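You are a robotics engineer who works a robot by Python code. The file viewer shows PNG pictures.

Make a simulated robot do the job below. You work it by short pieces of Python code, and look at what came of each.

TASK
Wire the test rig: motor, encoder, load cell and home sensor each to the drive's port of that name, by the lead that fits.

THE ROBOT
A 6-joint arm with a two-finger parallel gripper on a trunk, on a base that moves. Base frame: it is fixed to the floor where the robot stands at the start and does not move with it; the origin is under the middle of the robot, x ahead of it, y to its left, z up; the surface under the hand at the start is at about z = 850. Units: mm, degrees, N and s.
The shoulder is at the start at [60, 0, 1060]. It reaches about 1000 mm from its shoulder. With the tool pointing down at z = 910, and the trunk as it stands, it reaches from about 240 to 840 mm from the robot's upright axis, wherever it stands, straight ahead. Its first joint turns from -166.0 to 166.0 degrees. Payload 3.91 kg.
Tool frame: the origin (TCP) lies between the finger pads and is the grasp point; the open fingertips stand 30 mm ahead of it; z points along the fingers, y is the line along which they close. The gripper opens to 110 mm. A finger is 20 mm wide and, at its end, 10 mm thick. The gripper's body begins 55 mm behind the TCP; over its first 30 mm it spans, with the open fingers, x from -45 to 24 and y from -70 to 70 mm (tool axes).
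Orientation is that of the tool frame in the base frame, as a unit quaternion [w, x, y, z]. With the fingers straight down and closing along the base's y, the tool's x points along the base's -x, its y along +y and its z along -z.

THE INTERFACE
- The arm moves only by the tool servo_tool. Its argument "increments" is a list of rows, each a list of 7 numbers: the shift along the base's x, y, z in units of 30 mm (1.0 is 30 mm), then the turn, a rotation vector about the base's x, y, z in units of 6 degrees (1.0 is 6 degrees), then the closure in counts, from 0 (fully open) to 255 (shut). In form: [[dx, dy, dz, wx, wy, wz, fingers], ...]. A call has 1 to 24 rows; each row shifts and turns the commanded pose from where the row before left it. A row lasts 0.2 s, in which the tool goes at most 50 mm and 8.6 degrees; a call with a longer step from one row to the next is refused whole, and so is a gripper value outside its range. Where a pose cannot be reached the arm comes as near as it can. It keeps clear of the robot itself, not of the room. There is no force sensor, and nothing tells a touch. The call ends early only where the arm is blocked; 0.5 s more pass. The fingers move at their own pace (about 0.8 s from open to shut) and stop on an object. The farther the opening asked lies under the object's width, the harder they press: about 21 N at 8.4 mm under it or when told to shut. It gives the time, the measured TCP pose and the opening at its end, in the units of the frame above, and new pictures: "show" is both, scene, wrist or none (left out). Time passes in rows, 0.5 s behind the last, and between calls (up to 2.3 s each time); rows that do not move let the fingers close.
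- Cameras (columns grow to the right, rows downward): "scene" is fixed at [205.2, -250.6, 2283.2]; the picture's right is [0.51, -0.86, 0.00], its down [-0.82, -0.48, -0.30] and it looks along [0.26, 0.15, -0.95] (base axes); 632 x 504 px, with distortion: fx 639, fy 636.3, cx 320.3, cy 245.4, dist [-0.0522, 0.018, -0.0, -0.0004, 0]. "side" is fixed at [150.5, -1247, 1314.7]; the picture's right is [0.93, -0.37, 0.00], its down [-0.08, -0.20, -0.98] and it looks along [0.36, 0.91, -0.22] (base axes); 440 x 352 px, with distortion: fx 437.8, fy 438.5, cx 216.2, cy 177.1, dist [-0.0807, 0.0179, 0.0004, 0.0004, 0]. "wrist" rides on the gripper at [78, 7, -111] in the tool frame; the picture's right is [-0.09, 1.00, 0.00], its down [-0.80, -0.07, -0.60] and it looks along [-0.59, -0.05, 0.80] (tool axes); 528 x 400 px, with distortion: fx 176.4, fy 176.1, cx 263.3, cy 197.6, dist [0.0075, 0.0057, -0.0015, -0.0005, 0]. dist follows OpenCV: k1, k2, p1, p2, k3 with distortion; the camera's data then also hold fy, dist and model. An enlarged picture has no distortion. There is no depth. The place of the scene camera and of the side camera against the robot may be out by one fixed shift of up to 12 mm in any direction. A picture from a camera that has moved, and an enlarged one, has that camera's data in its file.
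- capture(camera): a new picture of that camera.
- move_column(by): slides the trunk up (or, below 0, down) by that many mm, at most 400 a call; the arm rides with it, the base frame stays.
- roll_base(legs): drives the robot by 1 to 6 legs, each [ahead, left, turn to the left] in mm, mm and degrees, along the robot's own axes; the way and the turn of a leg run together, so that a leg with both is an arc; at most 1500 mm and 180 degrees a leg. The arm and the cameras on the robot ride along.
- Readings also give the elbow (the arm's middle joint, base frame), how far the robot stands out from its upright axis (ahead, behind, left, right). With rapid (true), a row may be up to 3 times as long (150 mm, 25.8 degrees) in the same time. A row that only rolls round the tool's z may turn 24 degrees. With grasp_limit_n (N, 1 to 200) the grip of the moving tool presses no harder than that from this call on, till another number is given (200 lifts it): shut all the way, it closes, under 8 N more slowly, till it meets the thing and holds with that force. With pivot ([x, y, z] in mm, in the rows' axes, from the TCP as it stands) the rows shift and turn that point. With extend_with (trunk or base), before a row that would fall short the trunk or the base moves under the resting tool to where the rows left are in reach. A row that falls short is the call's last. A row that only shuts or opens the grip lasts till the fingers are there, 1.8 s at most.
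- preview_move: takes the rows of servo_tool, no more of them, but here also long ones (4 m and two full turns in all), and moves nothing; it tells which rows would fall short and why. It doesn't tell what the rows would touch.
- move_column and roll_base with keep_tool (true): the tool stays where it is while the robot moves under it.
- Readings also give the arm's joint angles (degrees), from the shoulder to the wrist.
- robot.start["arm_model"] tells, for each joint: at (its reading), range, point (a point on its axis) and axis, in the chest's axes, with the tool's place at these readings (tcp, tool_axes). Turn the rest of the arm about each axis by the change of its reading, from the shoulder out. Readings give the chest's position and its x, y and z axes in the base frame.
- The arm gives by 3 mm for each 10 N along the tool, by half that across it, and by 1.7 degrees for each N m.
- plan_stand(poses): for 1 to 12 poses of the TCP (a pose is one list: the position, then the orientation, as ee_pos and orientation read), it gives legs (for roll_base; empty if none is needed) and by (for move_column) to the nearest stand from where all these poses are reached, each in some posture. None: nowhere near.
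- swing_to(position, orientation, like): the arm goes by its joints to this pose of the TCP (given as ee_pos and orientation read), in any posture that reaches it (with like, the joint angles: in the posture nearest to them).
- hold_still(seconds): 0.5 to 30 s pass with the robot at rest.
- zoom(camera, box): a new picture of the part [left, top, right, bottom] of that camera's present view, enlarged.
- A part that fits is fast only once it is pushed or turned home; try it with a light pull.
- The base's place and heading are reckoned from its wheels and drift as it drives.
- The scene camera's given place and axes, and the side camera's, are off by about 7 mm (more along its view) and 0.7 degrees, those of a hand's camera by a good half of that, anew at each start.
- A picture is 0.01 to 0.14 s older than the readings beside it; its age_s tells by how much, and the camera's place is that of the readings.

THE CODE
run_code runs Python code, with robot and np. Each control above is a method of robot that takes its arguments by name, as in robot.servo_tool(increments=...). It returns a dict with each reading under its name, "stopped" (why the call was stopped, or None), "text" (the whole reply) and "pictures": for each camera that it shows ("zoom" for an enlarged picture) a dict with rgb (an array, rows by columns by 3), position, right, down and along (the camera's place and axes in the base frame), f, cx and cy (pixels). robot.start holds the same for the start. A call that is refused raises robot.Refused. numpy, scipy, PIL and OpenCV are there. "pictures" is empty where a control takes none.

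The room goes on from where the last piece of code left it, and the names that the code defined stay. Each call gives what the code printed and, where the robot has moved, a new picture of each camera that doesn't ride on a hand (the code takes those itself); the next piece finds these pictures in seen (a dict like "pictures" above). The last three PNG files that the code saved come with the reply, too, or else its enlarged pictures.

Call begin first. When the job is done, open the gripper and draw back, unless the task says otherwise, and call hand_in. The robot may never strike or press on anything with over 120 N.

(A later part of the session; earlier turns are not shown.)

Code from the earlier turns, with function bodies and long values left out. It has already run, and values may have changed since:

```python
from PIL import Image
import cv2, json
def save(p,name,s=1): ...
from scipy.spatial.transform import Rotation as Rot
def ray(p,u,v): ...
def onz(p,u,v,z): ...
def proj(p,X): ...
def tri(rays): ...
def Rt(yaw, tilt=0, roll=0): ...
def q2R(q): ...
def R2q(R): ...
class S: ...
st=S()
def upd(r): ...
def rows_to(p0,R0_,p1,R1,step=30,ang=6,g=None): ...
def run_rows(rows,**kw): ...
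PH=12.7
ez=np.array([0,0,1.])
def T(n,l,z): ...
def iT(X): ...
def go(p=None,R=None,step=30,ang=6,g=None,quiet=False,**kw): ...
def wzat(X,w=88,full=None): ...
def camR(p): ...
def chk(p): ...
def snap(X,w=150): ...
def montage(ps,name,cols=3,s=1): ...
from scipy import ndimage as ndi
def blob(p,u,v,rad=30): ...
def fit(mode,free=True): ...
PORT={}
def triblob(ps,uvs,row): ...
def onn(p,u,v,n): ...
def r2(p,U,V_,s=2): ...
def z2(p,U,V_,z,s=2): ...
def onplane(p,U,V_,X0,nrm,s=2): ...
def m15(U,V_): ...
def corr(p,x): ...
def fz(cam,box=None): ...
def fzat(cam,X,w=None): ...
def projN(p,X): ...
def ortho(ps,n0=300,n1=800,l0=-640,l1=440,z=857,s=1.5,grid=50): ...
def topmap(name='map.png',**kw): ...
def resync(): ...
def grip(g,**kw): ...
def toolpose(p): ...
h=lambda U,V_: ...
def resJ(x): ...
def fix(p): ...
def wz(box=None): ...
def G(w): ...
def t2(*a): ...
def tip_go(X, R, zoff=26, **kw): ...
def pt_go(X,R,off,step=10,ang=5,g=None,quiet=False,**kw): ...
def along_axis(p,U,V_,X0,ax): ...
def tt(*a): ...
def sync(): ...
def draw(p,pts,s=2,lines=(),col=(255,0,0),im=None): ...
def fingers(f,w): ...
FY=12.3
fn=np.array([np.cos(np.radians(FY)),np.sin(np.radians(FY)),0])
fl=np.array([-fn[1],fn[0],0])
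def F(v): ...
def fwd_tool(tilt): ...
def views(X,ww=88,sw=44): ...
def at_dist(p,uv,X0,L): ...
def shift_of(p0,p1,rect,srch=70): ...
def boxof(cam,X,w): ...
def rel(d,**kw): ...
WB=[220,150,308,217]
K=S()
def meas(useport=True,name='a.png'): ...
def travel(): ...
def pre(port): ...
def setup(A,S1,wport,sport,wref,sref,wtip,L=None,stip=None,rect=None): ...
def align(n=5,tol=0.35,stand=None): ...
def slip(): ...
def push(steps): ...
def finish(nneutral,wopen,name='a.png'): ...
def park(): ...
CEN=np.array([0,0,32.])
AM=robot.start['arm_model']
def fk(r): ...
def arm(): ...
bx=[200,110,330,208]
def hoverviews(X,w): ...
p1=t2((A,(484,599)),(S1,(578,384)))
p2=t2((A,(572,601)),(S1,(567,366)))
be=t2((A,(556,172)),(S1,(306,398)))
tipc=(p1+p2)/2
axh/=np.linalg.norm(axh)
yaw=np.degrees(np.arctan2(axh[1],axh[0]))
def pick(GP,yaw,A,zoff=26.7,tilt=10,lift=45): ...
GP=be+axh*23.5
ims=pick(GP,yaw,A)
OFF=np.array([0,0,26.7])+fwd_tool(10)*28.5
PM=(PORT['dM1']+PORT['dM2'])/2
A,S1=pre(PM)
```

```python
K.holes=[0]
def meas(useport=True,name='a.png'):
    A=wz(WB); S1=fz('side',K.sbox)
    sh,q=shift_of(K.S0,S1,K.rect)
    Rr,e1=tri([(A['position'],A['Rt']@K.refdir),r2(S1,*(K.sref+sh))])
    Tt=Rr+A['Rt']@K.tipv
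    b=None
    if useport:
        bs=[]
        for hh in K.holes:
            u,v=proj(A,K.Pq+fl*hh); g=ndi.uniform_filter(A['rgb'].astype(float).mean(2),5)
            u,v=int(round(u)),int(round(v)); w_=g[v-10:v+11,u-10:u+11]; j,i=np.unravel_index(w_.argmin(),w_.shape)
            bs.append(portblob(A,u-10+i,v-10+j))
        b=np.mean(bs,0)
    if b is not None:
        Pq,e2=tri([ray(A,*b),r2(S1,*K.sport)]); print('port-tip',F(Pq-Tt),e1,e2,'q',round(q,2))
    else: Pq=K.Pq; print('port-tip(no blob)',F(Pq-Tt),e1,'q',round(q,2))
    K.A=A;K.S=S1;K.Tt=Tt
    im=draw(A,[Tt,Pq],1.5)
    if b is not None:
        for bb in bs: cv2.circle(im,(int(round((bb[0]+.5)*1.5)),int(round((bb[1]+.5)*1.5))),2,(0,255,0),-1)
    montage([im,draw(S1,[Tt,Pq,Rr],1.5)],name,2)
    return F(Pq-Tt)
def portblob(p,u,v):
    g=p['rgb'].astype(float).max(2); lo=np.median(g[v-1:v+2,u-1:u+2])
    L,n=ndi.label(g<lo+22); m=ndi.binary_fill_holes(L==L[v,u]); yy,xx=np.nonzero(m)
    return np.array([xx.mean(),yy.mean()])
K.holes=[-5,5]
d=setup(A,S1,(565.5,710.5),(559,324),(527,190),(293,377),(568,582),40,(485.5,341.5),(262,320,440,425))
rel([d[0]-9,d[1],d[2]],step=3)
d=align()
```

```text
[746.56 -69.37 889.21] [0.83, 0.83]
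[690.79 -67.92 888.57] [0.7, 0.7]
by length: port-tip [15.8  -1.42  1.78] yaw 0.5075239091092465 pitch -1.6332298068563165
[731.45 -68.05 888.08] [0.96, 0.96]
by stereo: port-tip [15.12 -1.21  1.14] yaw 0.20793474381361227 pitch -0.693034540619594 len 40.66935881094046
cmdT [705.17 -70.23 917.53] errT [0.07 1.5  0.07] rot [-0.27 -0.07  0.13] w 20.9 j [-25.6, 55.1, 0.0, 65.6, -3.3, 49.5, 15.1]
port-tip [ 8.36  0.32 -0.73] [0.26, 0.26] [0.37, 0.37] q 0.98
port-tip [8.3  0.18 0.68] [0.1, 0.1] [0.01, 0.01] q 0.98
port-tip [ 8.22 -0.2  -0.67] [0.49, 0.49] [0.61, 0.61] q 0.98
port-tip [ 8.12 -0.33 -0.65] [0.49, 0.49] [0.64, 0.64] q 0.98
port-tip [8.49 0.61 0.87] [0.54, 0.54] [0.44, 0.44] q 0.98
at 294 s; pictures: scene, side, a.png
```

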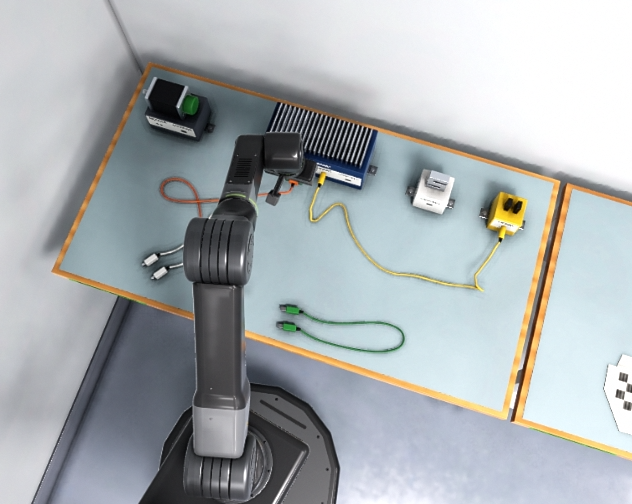

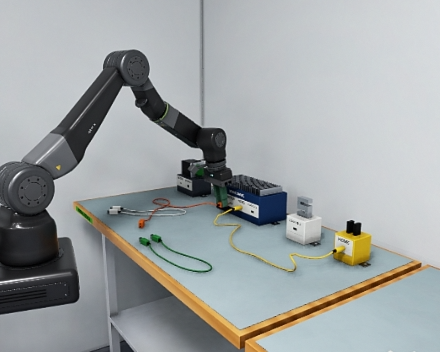

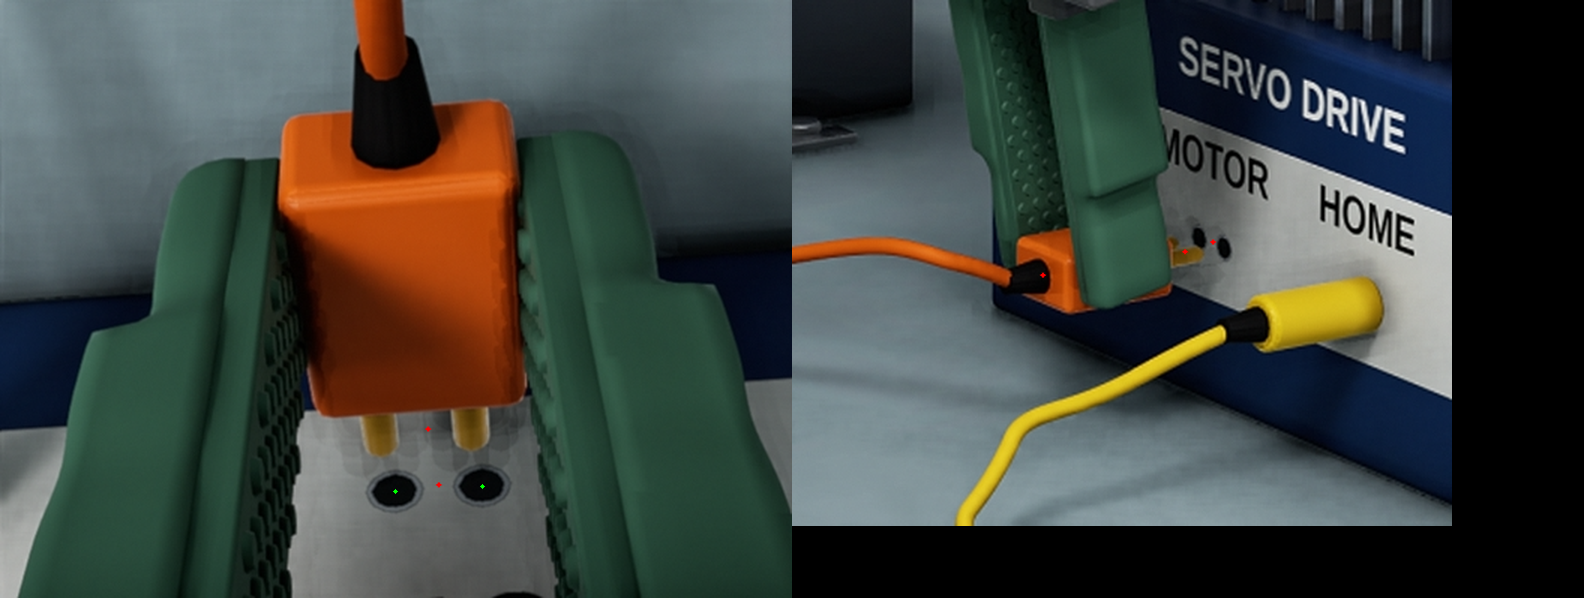

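```python
def approach(stand=5):
    d=meas()
    rel([d[0]-stand,d[1]*0.6,d[2]*0.6],step=1.5,quiet=True)
    return meas(name='a.png')
d=approach(5.5)
rel([2,d[1]*0.6,d[2]*0.6],step=1,quiet=True)
push([0.5,2.5,2.5,2.5])
meas(False,'b.png')
```

```text
port-tip [ 8.75 -0.96 -0.38] [0.07, 0.07] [0.22, 0.22] q 0.98
port-tip [ 5.59  0.93 -0.11] [0.86, 0.86] [0.88, 0.88] q 0.98
step 0.5 cmd n 711.4 gap [2.2  0.12] q 0.99 err [ 0.12 -0.95 -0.22] rot [-0.27 -0.07  0.13] slip [-0.12 -0.1 ]
step 2.5 cmd n 713.9 gap [-0.52  0.25] q 0.98 err [ 1.21  0.   -0.32] rot [-0.29  0.04  0.13] slip [-0.09 -0.11]
step 2.5 cmd n 716.4 gap [-1.67 -0.03] q 0.99 err [-0.53  1.17  1.68] rot [-0.4   0.15 -0.01] slip [-0.12 -0.15]
step 2.5 cmd n 718.9 gap [-4.1  -0.04] q 0.98 err [-0.37  1.61  0.18] rot [-0.41  0.27 -0.01] slip [-0.1  -0.14]
port-tip(no blob) [-3.83 -0.31  0.45] [0.35, 0.35] q 0.98
at 299 s; pictures: scene, side, a.png, b.png
```

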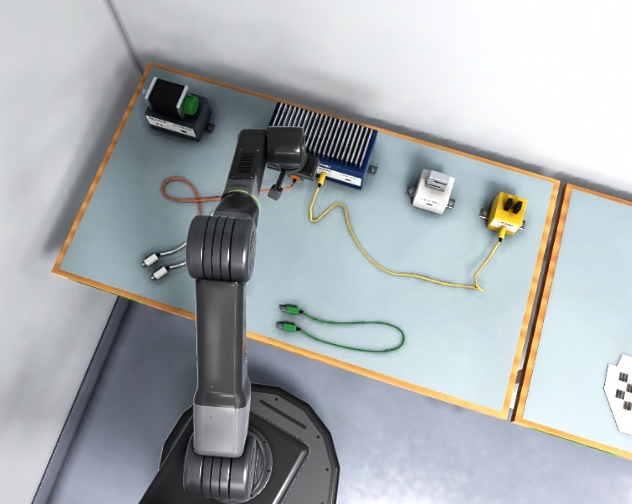

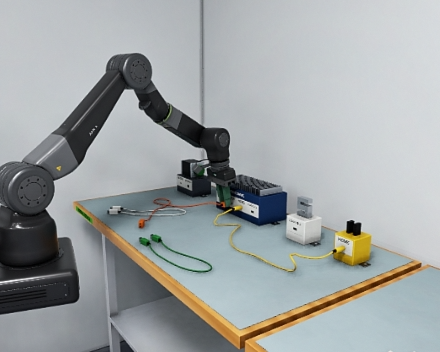

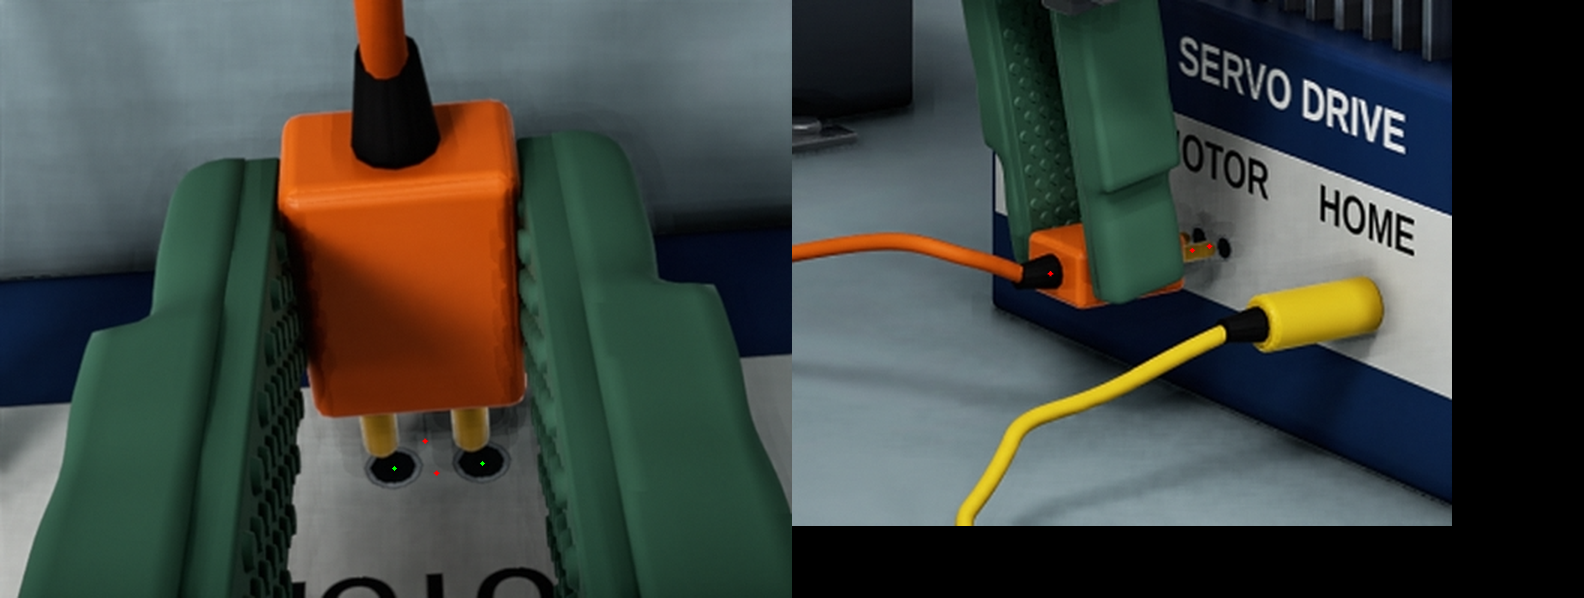

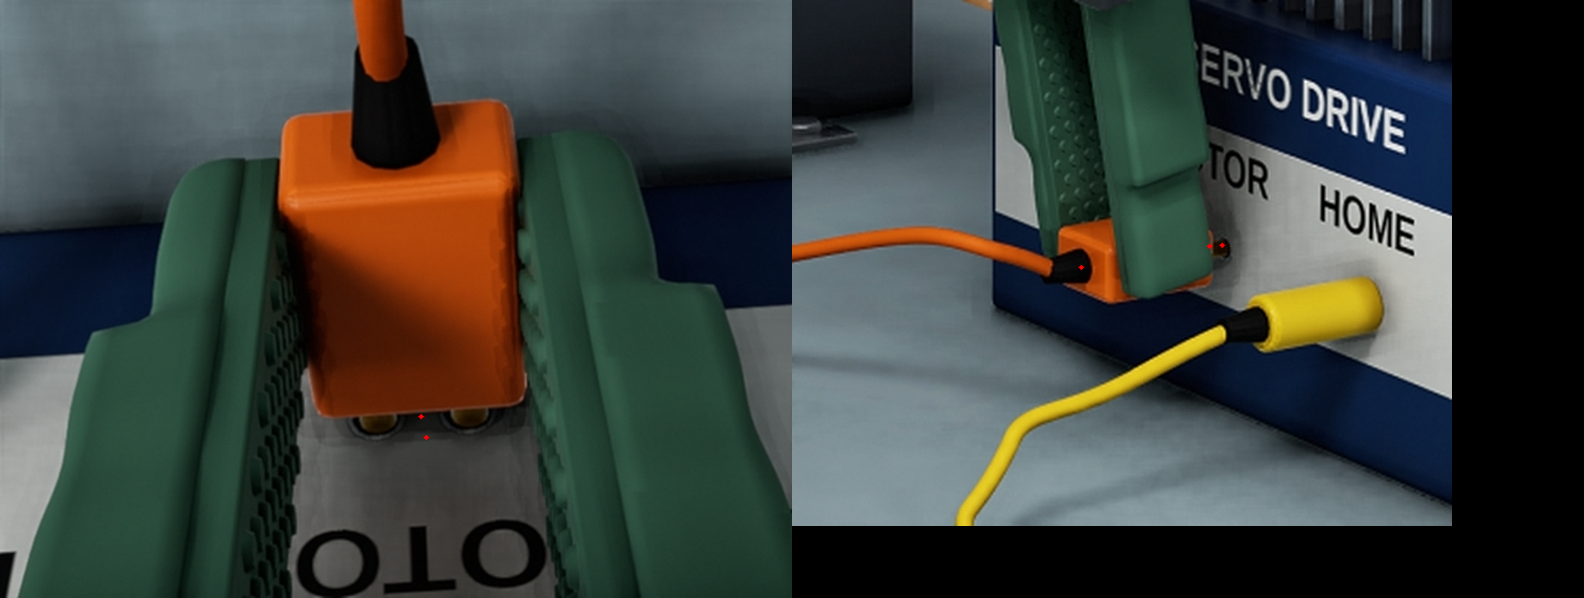

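```python
push([2.5,2.5,2.5,2.5,2])
meas(False,'a.png')
```

```text
step 2.5 cmd n 721.4 gap [-5.23 -0.17] q 0.98 err [-0.59  0.81  0.18] rot [-0.43  0.38 -0.  ] slip [-0.14 -0.16]
step 2.5 cmd n 723.9 gap [-6.6  -0.15] q 0.98 err [-4.01  0.8   0.78] rot [-0.44  0.38  0.11] slip [-0.08 -0.16]
step 2.5 cmd n 726.4 gap [-9.02 -0.09] q 0.97 err [-2.64  0.27 -0.22] rot [-0.44  0.38  0.11] slip [-0.1 -0.2]
step 2.5 cmd n 728.9 gap [-10.74  -0.22] q 0.96 err [-3.57  0.43 -0.22] rot [-0.56  0.59 -0.01] slip [-0.2  -0.25]
step 2 cmd n 730.9 gap [-10.95  -0.34] q 0.97 err [-5.25  0.47 -0.12] rot [-0.58  0.71 -0.01] slip [-0.15 -0.29]
port-tip(no blob) [-10.32   0.54   0.05] [0.13, 0.13] q 0.97
at 302 s; pictures: scene, side, a.png
```

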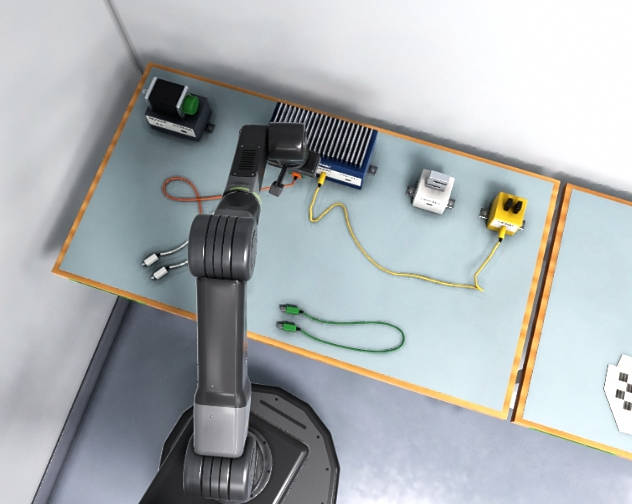

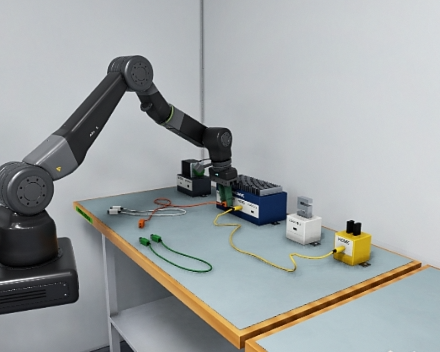

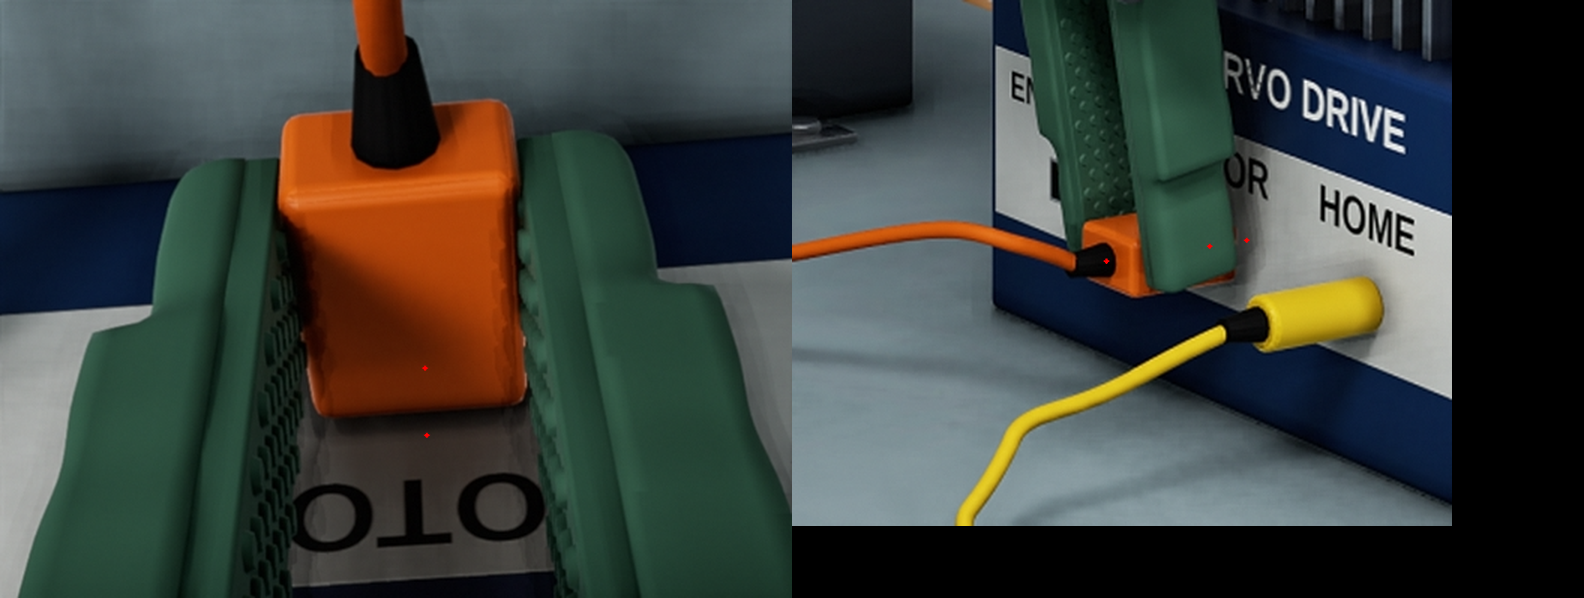

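```python
push([2])
finish(724.7,32)
park(); topmap(l0=-450,s=1.3)
```

```text
step 2 cmd n 732.9 gap [-10.99  -0.48] q 0.96 err [-7.06  0.43  0.08] rot [-0.39  1.19 -0.1 ] slip [-0.09 -0.41]
step -8.19901499101718 cmd n 724.7 gap [-10.98   0.03] q 0.97 err [ 0.73  0.41 -0.42] rot [-0.31  0.28  0.12] slip [-0.   -0.41]
step -2.3 cmd n 722.4 gap [-11.     0.28] q 0.97 err [ 2.81  0.36 -0.62] rot [-0.15 -0.18  0.14] slip [-0.02 -0.4 ]
step 6.8 cmd n 729.2 gap [-10.97  -0.16] q 0.96 err [-3.65  0.49 -0.22] rot [-0.36  0.73  0.12] slip [-0.17 -0.52]
step -4.2 cmd n 725.0 gap [-10.98  -0.06] q 0.97 err [ 0.43  0.41 -0.32] rot [-0.4   0.27 -0.12] slip [-0.11 -0.48]
31.8
at 315 s; pictures: scene, side, a.png, map.png
```

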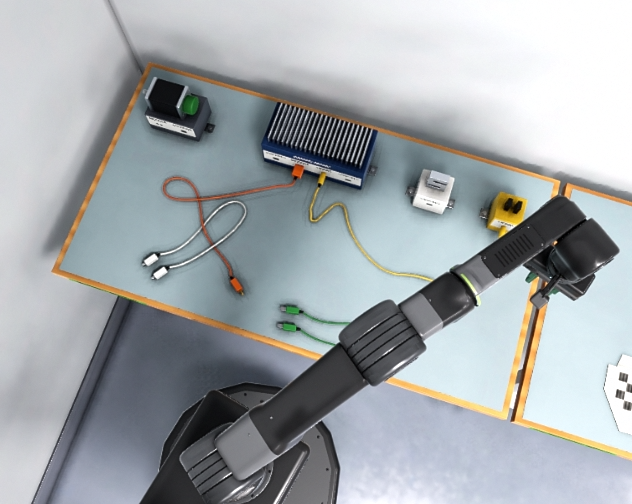

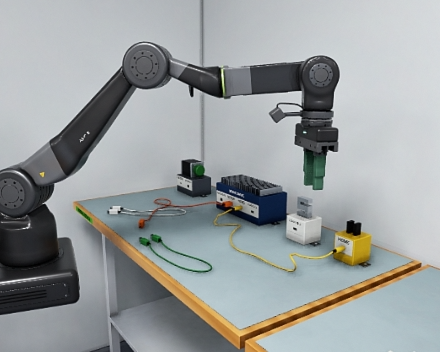

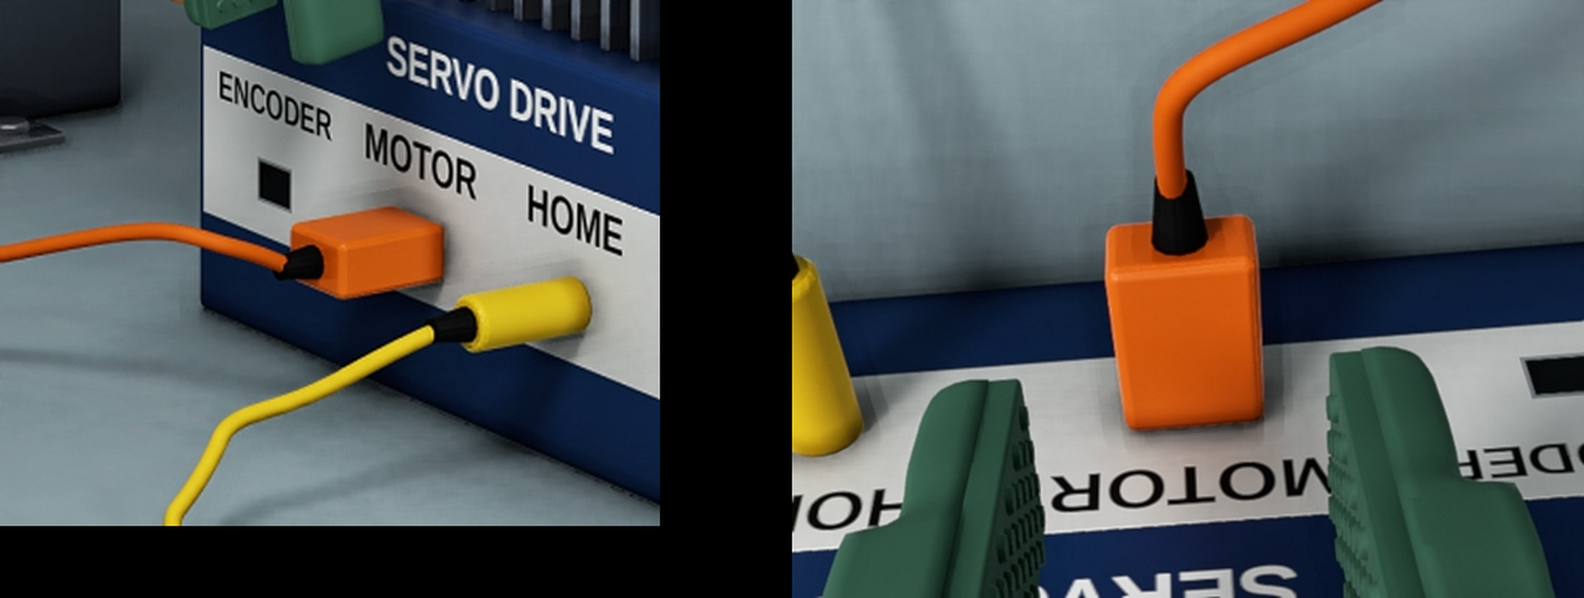

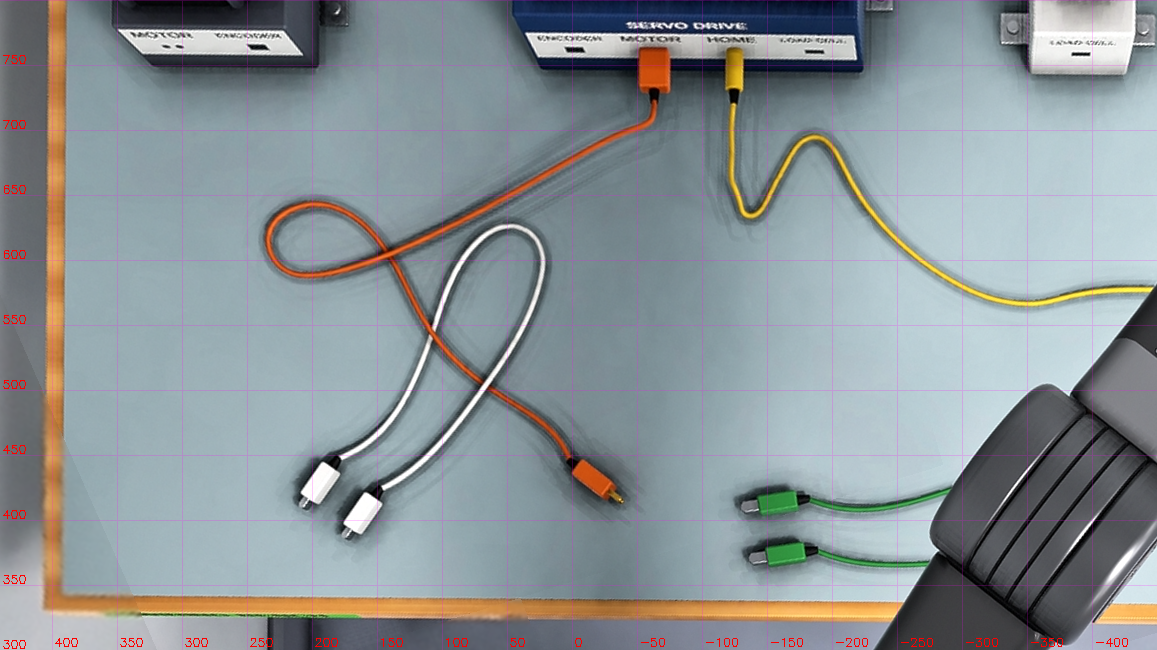

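```python
go(T(450,50,1050),Rt(PH-30,0),step=40,g=G(26),quiet=True)
go(T(404,162,940),Rt(PH-32,0),quiet=True); sync()
go(T(404,162,915),Rt(PH-32,0),step=8)
A,S1=hoverviews(T(405,162,858),26)
```

```text
cmdT [404. 162. 915.] errT [-2.42  0.18 -0.3 ] rot [ 0.23 -0.04 -0.04] w 25.7 j [-62.4, 40.6, 0.0, 96.3, 0.3, 42.8, 81.6]
[array([465.12, 295.99]), array([490.21, 256.89]), array([367.62, 296.68]), array([394.43, 257.55])]
at 322 s; pictures: scene, side, a.png, b.png
```

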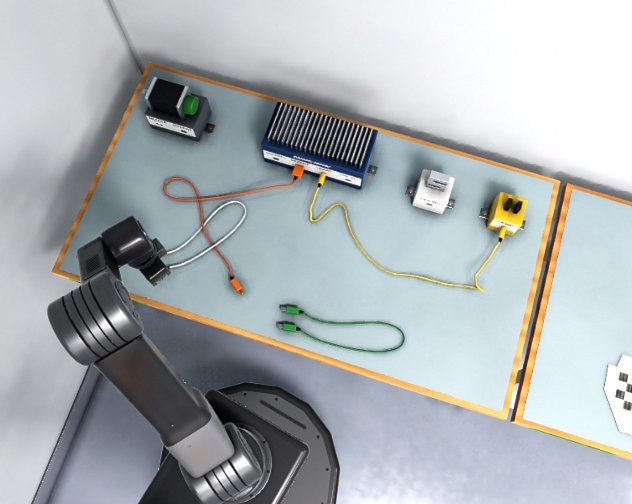

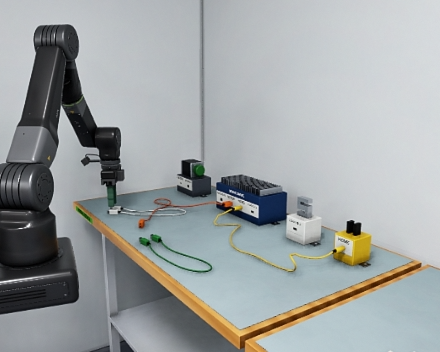

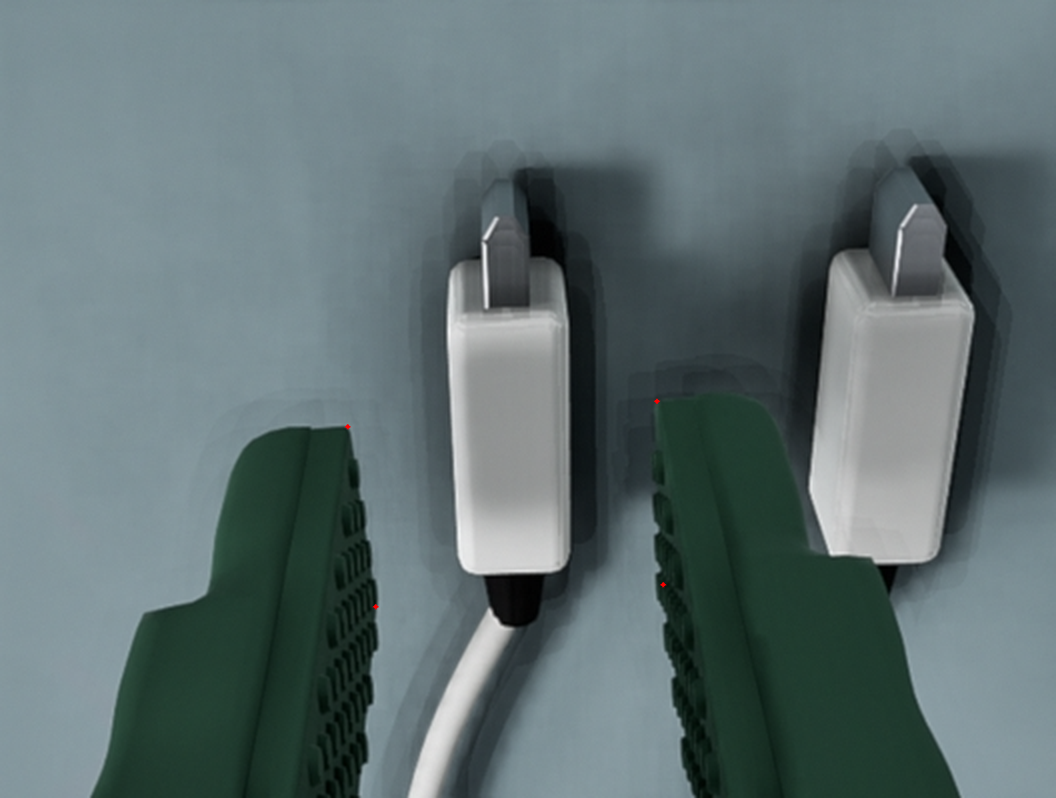

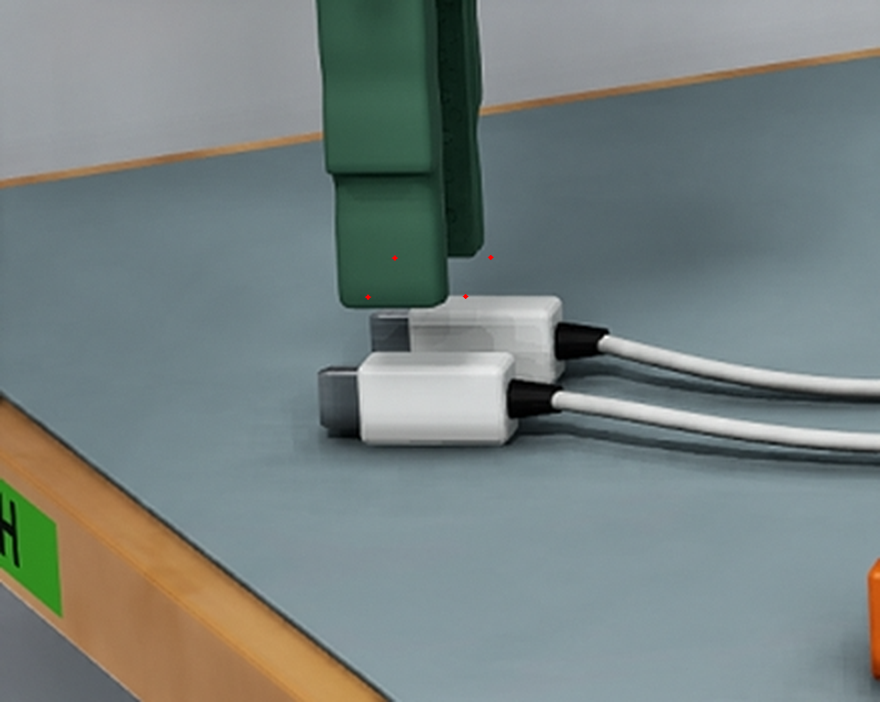

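```python
sh=np.array([10,1])
f1=t2((A,(508,320)),(S1,tuple(np.array((366,358))+sh))); f2=t2((A,(514,573)),(S1,tuple(np.array((510,358))+sh))); bt=t2((A,(506,219)),(S1,tuple(np.array((320,372))+sh)))
zt=(f1[2]+f2[2])/2
f1=z2(A,508,316,zt); f2=z2(A,514,574,zt); print('len',np.linalg.norm(f1-f2),'w',np.linalg.norm(z2(A,448,330,zt-1)-z2(A,570,328,zt-1)),'blade',np.linalg.norm((z2(A,506,217,zt-3)-f1)[:2]))
axh=f1-f2; axh[2]=0; axh/=np.linalg.norm(axh); yaw=np.degrees(np.arctan2(-axh[1],-axh[0])); print(yaw-PH)
GP=f1+axh*11.5; GP[2]=zt-8
ims=pick(GP,yaw,A,zoff=30.5,tilt=0,lift=30); ims.append(fzat('side',GP+[0,0,30],50)); montage(ims,'c.png',2,1.3)
```

```text
[393.59 167.9  866.26] [0.41, 0.41]
[417.37 151.1  866.38] [0.16, 0.16]
[386.02 173.23 863.33] [0.69, 0.69]
len 29.470561038413635 w 11.996285077835783 blade 8.73994950402004
-35.436402238292985
cmdT [384.29 174.71 888.82] errT [-1.31  2.74  1.88] rot [-0.11  0.02  0.14] w 25.7 j [-65.4, 43.2, 0.0, 97.3, 0.1, 39.4, 87.8]
w 3.5
at 328 s; pictures: scene, side, c.png
```

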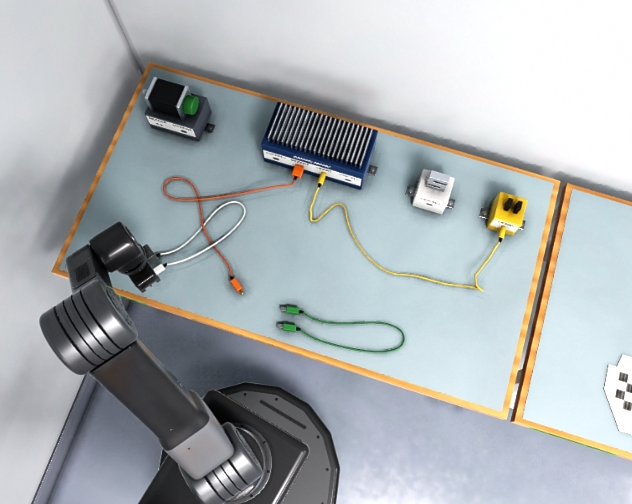

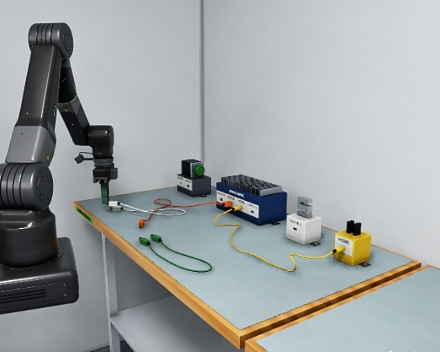

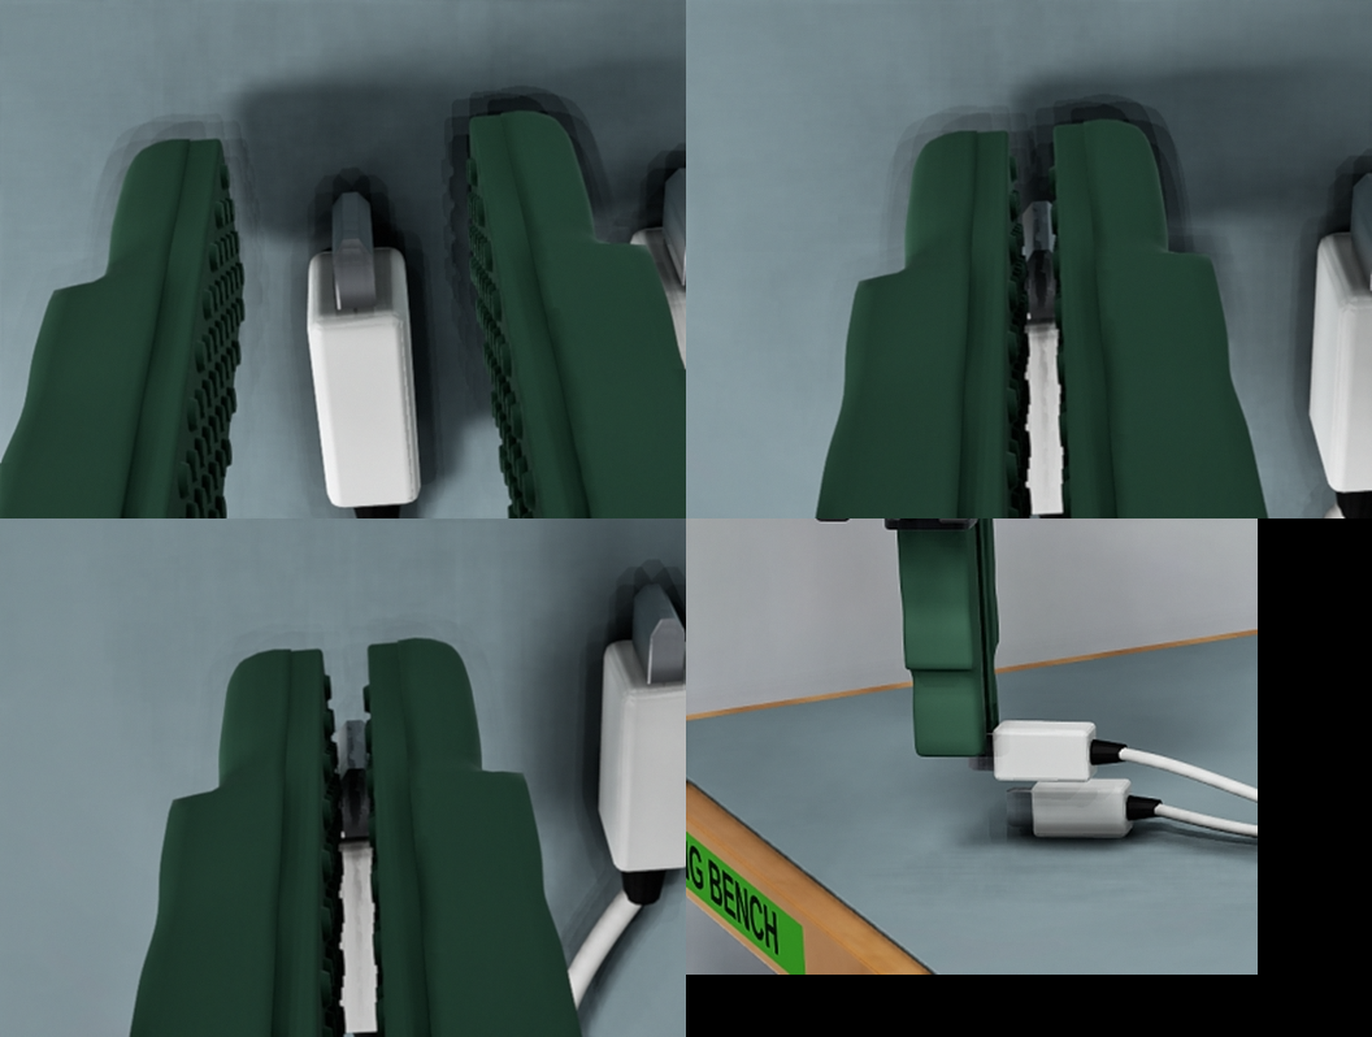

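```python
def fk2(q,r=None):
    r=r or st.r
    dq=np.array(q)-np.array(AM['at']); R=np.eye(3); t=np.zeros(3); pts=[];axs=[]
    for i in range(7):
        p=R@np.array(AM['point'][i])+t; a=R@np.array(AM['axis'][i]); pts.append(p); axs.append(a)
        if np.linalg.norm(a)>0:
            Ri=Rot.from_rotvec(a/np.linalg.norm(a)*dq[i],degrees=True).as_matrix(); R=Ri@R; t=Ri@(t-p)+p
    Cx=np.array(r['chest axes']).T; c0=np.array(r['chest position'])
    return [Cx@p+c0 for p in pts],[Cx@a for a in axs],Cx@(R@np.array(AM['tcp'])+t)+c0,Cx@R@np.array(AM['tool_axes']).T
IDX=[0,1,3,4,5,6]
def ik(p,R,q0):
    q=np.array(q0,float)
    for it in range(30):
        pts,axs,tp,tR=fk2(q); e=np.r_[p-tp,Rot.from_matrix(R@tR.T).as_rotvec()*200]
        if np.linalg.norm(e)<0.3: break
        J=np.array([np.r_[np.cross(axs[i],tp-pts[i]),axs[i]*200] for i in IDX]).T
        q[IDX]+=np.degrees(J.T@np.linalg.solve(J@J.T+np.eye(6)*4,e))
    return q,np.linalg.norm(e)
def sim(path,off):
    q=np.array(st.r['joint angles'],float); X0=st.cp+st.cR@off; Ra=st.cR
    for X,R in path:
        w=Rot.from_matrix(R@Ra.T).as_rotvec(degrees=True); n=int(max(2,np.linalg.norm(w)/5,np.linalg.norm(X-X0)/30)); Q=[q]
        for i in range(1,n+1):
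            Ri=Rot.from_rotvec(w*i/n,degrees=True).as_matrix()@Ra; q,e=ik(X0+(X-X0)*i/n-Ri@off,Ri,q); Q.append(q)
        Q=np.array(Q); pts,axs,_,_=fk2(q)
        print('q',q.round(),'maxstep',np.abs(np.diff(Q,axis=0)).max().round(),'min|j6|',np.abs(Q[:,5]).min().round(),'e',round(e,1),'wrist',iT(pts[5]).round(),'fore',iT(pts[5]+axs[5]*65).round())
        X0=X;Ra=R
TIP=np.array([0,0,30.5])
for ty in (140,125):
    print(ty); X=T(545,-185,0)
    sim([(T(440,60,960),Rt(PH+40,0)),(X+ez*950,Rt(PH+ty,0)),(X+ez*950,Rt(PH+ty,0,-56)),(X+ez*1005,Rt(PH+ty,0,-100)),(X+ez*940,Rt(PH+ty,0,-56)),(X+ez*860,Rt(PH+ty,0,-56))],TIP)
```

```text
140
q [-49.  30.   0.  98.   0.  52.  -4.] maxstep 6.0 min|j6| 44.0 e 0.1 wrist [ 440.   60. 1196.] fore [ 401.  112. 1196.]
q [ -15.   37.    0.   88.    0.   55. -138.] maxstep 7.0 min|j6| 52.0 e 0.2 wrist [ 545. -185. 1185.] fore [ 542. -120. 1185.]
q [  13.   40.    0.   96.   73.   57. -217.] maxstep 8.0 min|j6| 44.0 e 0.0 wrist [ 419. -335. 1082.] fore [ 468. -337. 1125.]
q [  22.   57.    0.   95.   99.   96. -241.] maxstep 5.0 min|j6| 57.0 e 0.0 wrist [ 396. -363.  964.] fore [ 436. -403.  995.]
q [  13.   42.    0.   96.   74.   57. -218.] maxstep 5.0 min|j6| 57.0 e 0.0 wrist [ 419. -335. 1072.] fore [ 469. -339. 1114.]
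q [  14.   53.    0.   95.   80.   55. -231.] maxstep 6.0 min|j6| 55.0 e 0.0 wrist [ 419. -335.  992.] fore [ 473. -349. 1026.]
125
q [-49.  30.   0.  98.   0.  52.  -4.] maxstep 6.0 min|j6| 44.0 e 0.1 wrist [ 440.   60. 1196.] fore [ 401.  112. 1196.]
q [ -15.   37.    0.   88.    0.   55. -123.] maxstep 8.0 min|j6| 52.0 e 0.0 wrist [ 545. -185. 1186.] fore [ 542. -120. 1186.]
q [  12.   37.    0.  103.   87.   46. -219.] maxstep 12.0 min|j6| 34.0 e 0.0 wrist [ 385. -297. 1082.] fore [ 432. -315. 1123.]
q [  22.   56.    0.  104.  112.   93. -252.] maxstep 7.0 min|j6| 46.0 e 0.0 wrist [ 355. -318.  964.] fore [ 387. -371.  984.]
q [  13.   39.    0.  103.   88.   46. -222.] maxstep 7.0 min|j6| 46.0 e 0.0 wrist [ 385. -297. 1072.] fore [ 432. -317. 1112.]
q [  14.   52.    0.  102.   98.   48. -238.] maxstep 9.0 min|j6| 46.0 e 0.0 wrist [ 385. -297.  992.] fore [ 432. -331. 1020.]
at 328 s; pictures: none, as the robot has not moved
```

```python
X=T(545,-190,0)
sim([(T(450,40,960),Rt(PH-70,0)),(X+ez*960,Rt(PH-140,0)),(X+ez*960,Rt(PH-165,0,-30)),(X+ez*960,Rt(PH-210,0,-56)),(X+ez*1005,Rt(PH-210,0,-100)),(X+ez*940,Rt(PH-210,0,-56)),(X+ez*860,Rt(PH-210,0,-56))],TIP)
print()
sim([(T(450,40,960),Rt(PH+0,0)),(X+ez*960,Rt(PH+45,0)),(X+ez*960,Rt(PH+45,0,-56)),(X+ez*1005,Rt(PH+45,0,-100)),(X+ez*940,Rt(PH+45,0,-56)),(X+ez*860,Rt(PH+45,0,-56))],TIP)
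```

```text
q [-46.  30.   0.  98.   0.  52. 103.] maxstep 3.0 min|j6| 44.0 e 0.0 wrist [ 450.   40. 1195.] fore [ 414.   94. 1195.]
q [-14.  36.   0.  87.   0.  56. 142.] maxstep 3.0 min|j6| 52.0 e 0.0 wrist [ 545. -190. 1196.] fore [ 543. -125. 1196.]
q [ -1.  44.   0.  75.  27.  78. 144.] maxstep 4.0 min|j6| 56.0 e 0.0 wrist [ 575. -304. 1164.] fore [ 601. -250. 1190.]
q [ 13.  42.   0.  90.  65.  65. 145.] maxstep 4.0 min|j6| 65.0 e 0.0 wrist [ 447. -359. 1092.] fore [ 495. -352. 1136.]
q [ 22.  59.   0.  87.  92. 101. 125.] maxstep 5.0 min|j6| 65.0 e 0.0 wrist [ 429. -391.  964.] fore [ 472. -423. 1001.]
q [ 13.  44.   0.  90.  66.  65. 142.] maxstep 5.0 min|j6| 65.0 e 0.0 wrist [ 447. -359. 1072.] fore [ 496. -354. 1114.]
q [ 14.  55.   0.  89.  71.  61. 132.] maxstep 5.0 min|j6| 61.0 e 0.0 wrist [ 447. -359.  992.] fore [ 501. -362. 1028.]

q [-46.  30.   0.  98.   0.  52.  33.] maxstep 8.0 min|j6| 44.0 e 0.0 wrist [ 450.   40. 1196.] fore [ 414.   94. 1196.]
q [-14.  36.   0.  88.   0.  56. -43.] maxstep 9.0 min|j6| 52.0 e 0.0 wrist [ 545. -190. 1196.] fore [ 543. -125. 1196.]
q [ -23.   38.    0.  122. -110.   47.   68.] maxstep 16.0 min|j6| 30.0 e 0.0 wrist [ 407.  -52. 1092.] fore [ 355.  -85. 1071.]
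q [ -27.   59.    0.  122. -121.  101.   91.] maxstep 7.0 min|j6| 47.0 e 0.0 wrist [381. -26. 964.] fore [335. -72. 965.]
q [ -23.   41.    0.  122. -114.   48.   72.] maxstep 7.0 min|j6| 48.0 e 0.0 wrist [ 407.  -52. 1072.] fore [ 355.  -88. 1055.]
q [ -21.   54.    0.  120. -124.   53.   85.] maxstep 7.0 min|j6| 48.0 e 0.0 wrist [407. -52. 992.] fore [359. -95. 987.]
at 328 s; pictures: none, as the robot has not moved
```

```python
X=T(550,-160,0)
pt_go(T(440,90,960),Rt(PH-50,0),TIP,step=12,quiet=True)
pt_go(T(500,0,975),Rt(PH-128,0),TIP,step=12,ang=5); 
pt_go(T(520,-40,975),Rt(PH-160,0,-30),TIP,step=12,ang=4)
pt_go(T(540,-100,975),Rt(PH-210,0,-56),TIP,step=12,ang=4); arm()
ims=[fzat('scene',T(540,-30,900),200)]
pt_go(T(550,-130,1005),Rt(PH-210,0,-100),TIP,step=10,ang=4); arm()
robot.hold_still(seconds=1)
pt_go(X+ez*930,Rt(PH-210,0,-56),TIP,step=10,ang=4,quiet=True)
pt_go(X+ez*878,Rt(PH-210,0,-56),TIP,step=8,quiet=True); sync()
pt_go(X+ez*864,Rt(PH-210,0,-56),TIP,step=4)
A=wz(bx); print(iT(A['P']+A['Rt']@TIP))
ims+=[A,fzat('side',X+ez*870,70),fzat('scene',X+ez*865,120)]
montage(ims,'a.png',2,1.1)
```

```text
cmdT [ 500.    -0.  1005.5] errT [-1.98  0.63 -0.8 ] rot [ 0.19  0.12 -0.12] w 3.5 j [-38.7, 31.5, 0.0, 91.7, 0.3, 56.7, 153.9]
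cmdT [ 525.22  -54.33 1001.41] errT [-1.42  1.48 -1.41] rot [-0.06  0.06 -0.2 ] w 3.5 j [-18.3, 37.7, 0.0, 81.8, 30.8, 71.5, 152.8]
cmdT [ 527.36 -121.9   992.06] errT [-2.48  2.89 -0.26] rot [0.01 0.17 0.07] w 3.5 j [2.6, 36.2, 0.0, 96.9, 71.6, 57.8, 146.8]
  wrist [ 440.06 -266.75 1107.61] forearm end [ 486.14 -258.12 1152.64] elbow [ 265.75 -197.59 1435.22]
cmdT [ 534.98 -156.01  999.7 ] errT [-1.51  2.37  0.5 ] rot [0.13 0.26 0.1 ] w 3.5 j [15.0, 57.0, 0.0, 92.7, 96.9, 97.5, 120.7]
  wrist [ 431.68 -328.25  965.93] forearm end [ 477.36 -361.11  998.45] elbow [ 355.07 -296.86 1334.61]
cmdT [ 537.36 -181.9   881.06] errT [1.84 0.42 2.44] rot [-0.17  0.04  0.12] w 3.5 j [10.1, 53.1, 0.0, 90.7, 73.1, 59.2, 132.9]
[ 549.54 -159.34  865.79]
at 350 s; pictures: scene, side, a.png
```

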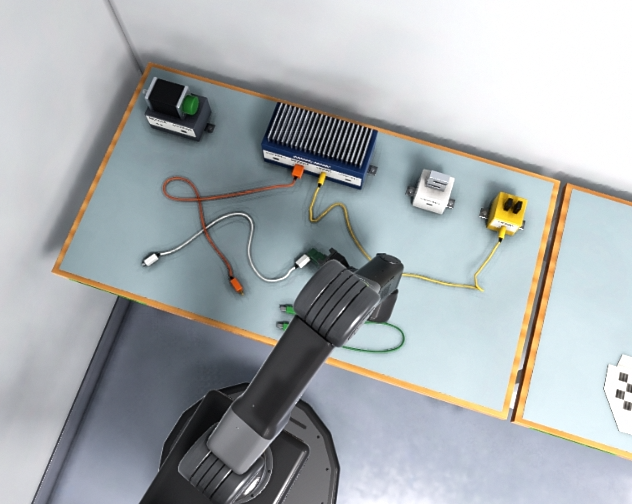

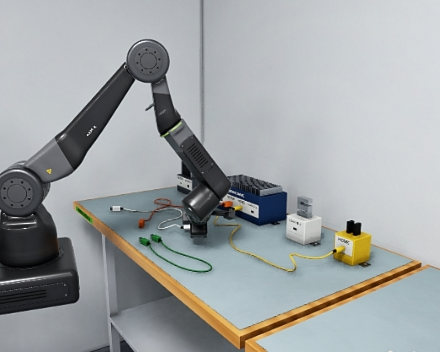

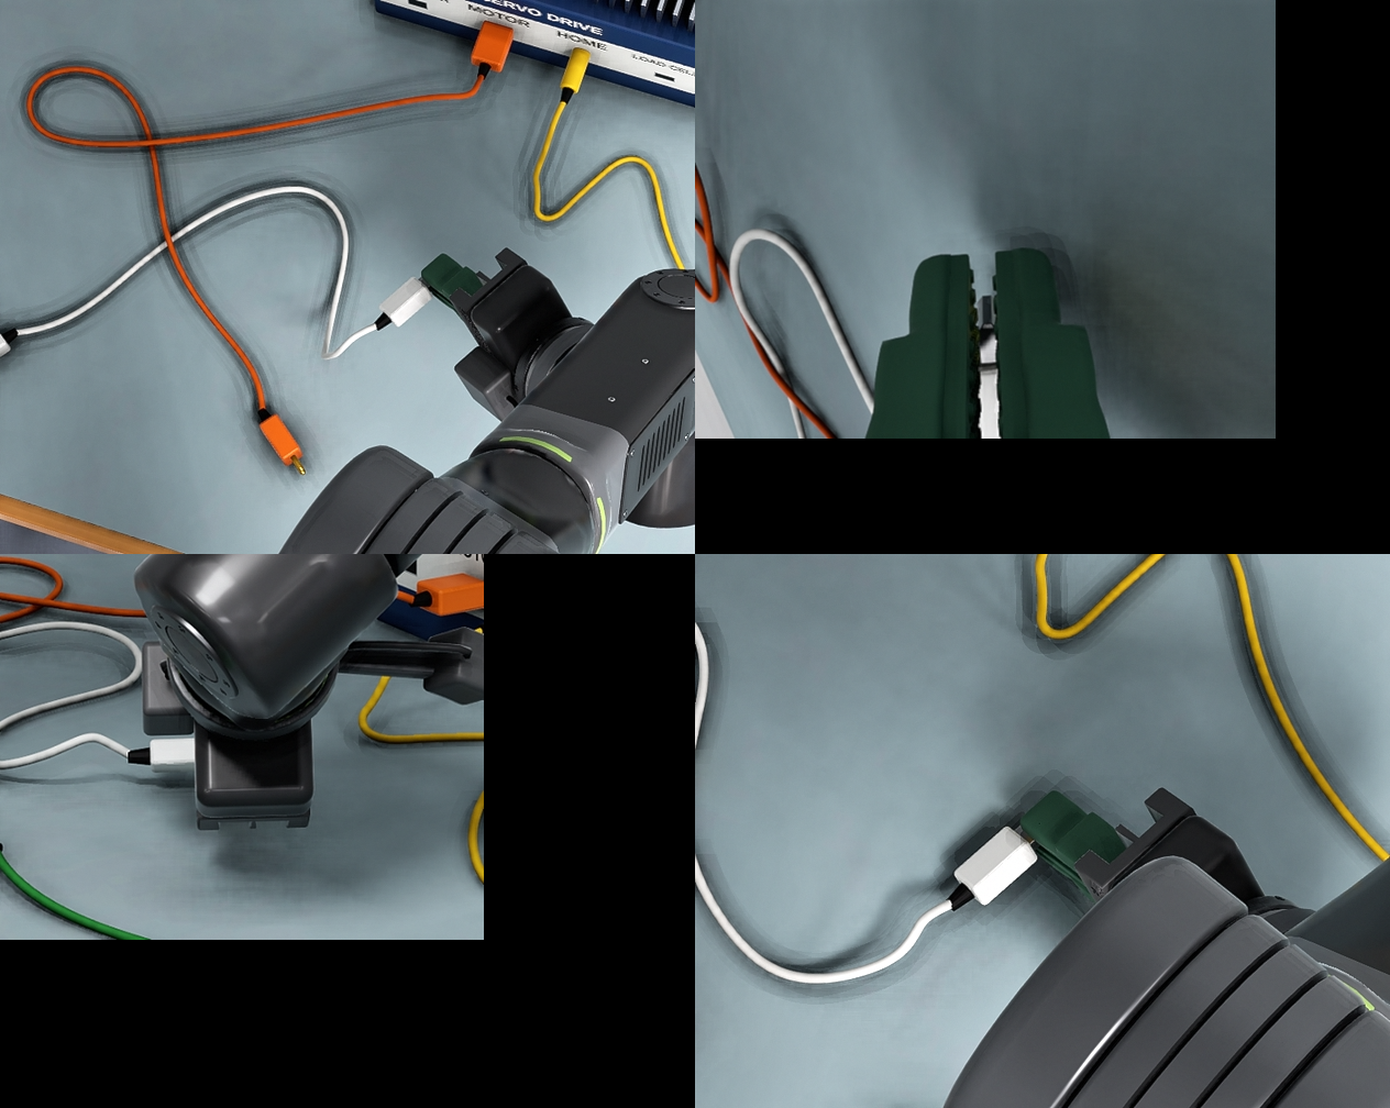

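```python
go(st.cp+[0,0,-5.3],step=1.5)
ims=[fzat('scene',X+ez*860,80)]; print(iT(wz()['P']+st.cR@TIP))
st.g=G(8); go(st.cp+[0,0,1.2],quiet=True); print(upd(robot.hold_still(seconds=0.5))['grip_width'])
ims.append(fzat('scene',X+ez*860,80))
go(st.cp-st.cR[:,2]*18,step=2,quiet=True)
ims.append(fzat('scene',X+ez*860,80))
montage(ims,'a.png',3,0.9)
```

```text
cmdT [ 537.36 -181.9   875.76] errT [ 3.28 -0.01  1.94] rot [-0.16  0.1   0.02] w 3.5 j [10.1, 53.9, 0.0, 90.5, 73.5, 59.0, 132.2]
[ 551.18 -160.26  859.11]
9.1
at 355 s; pictures: scene, side, a.png
```

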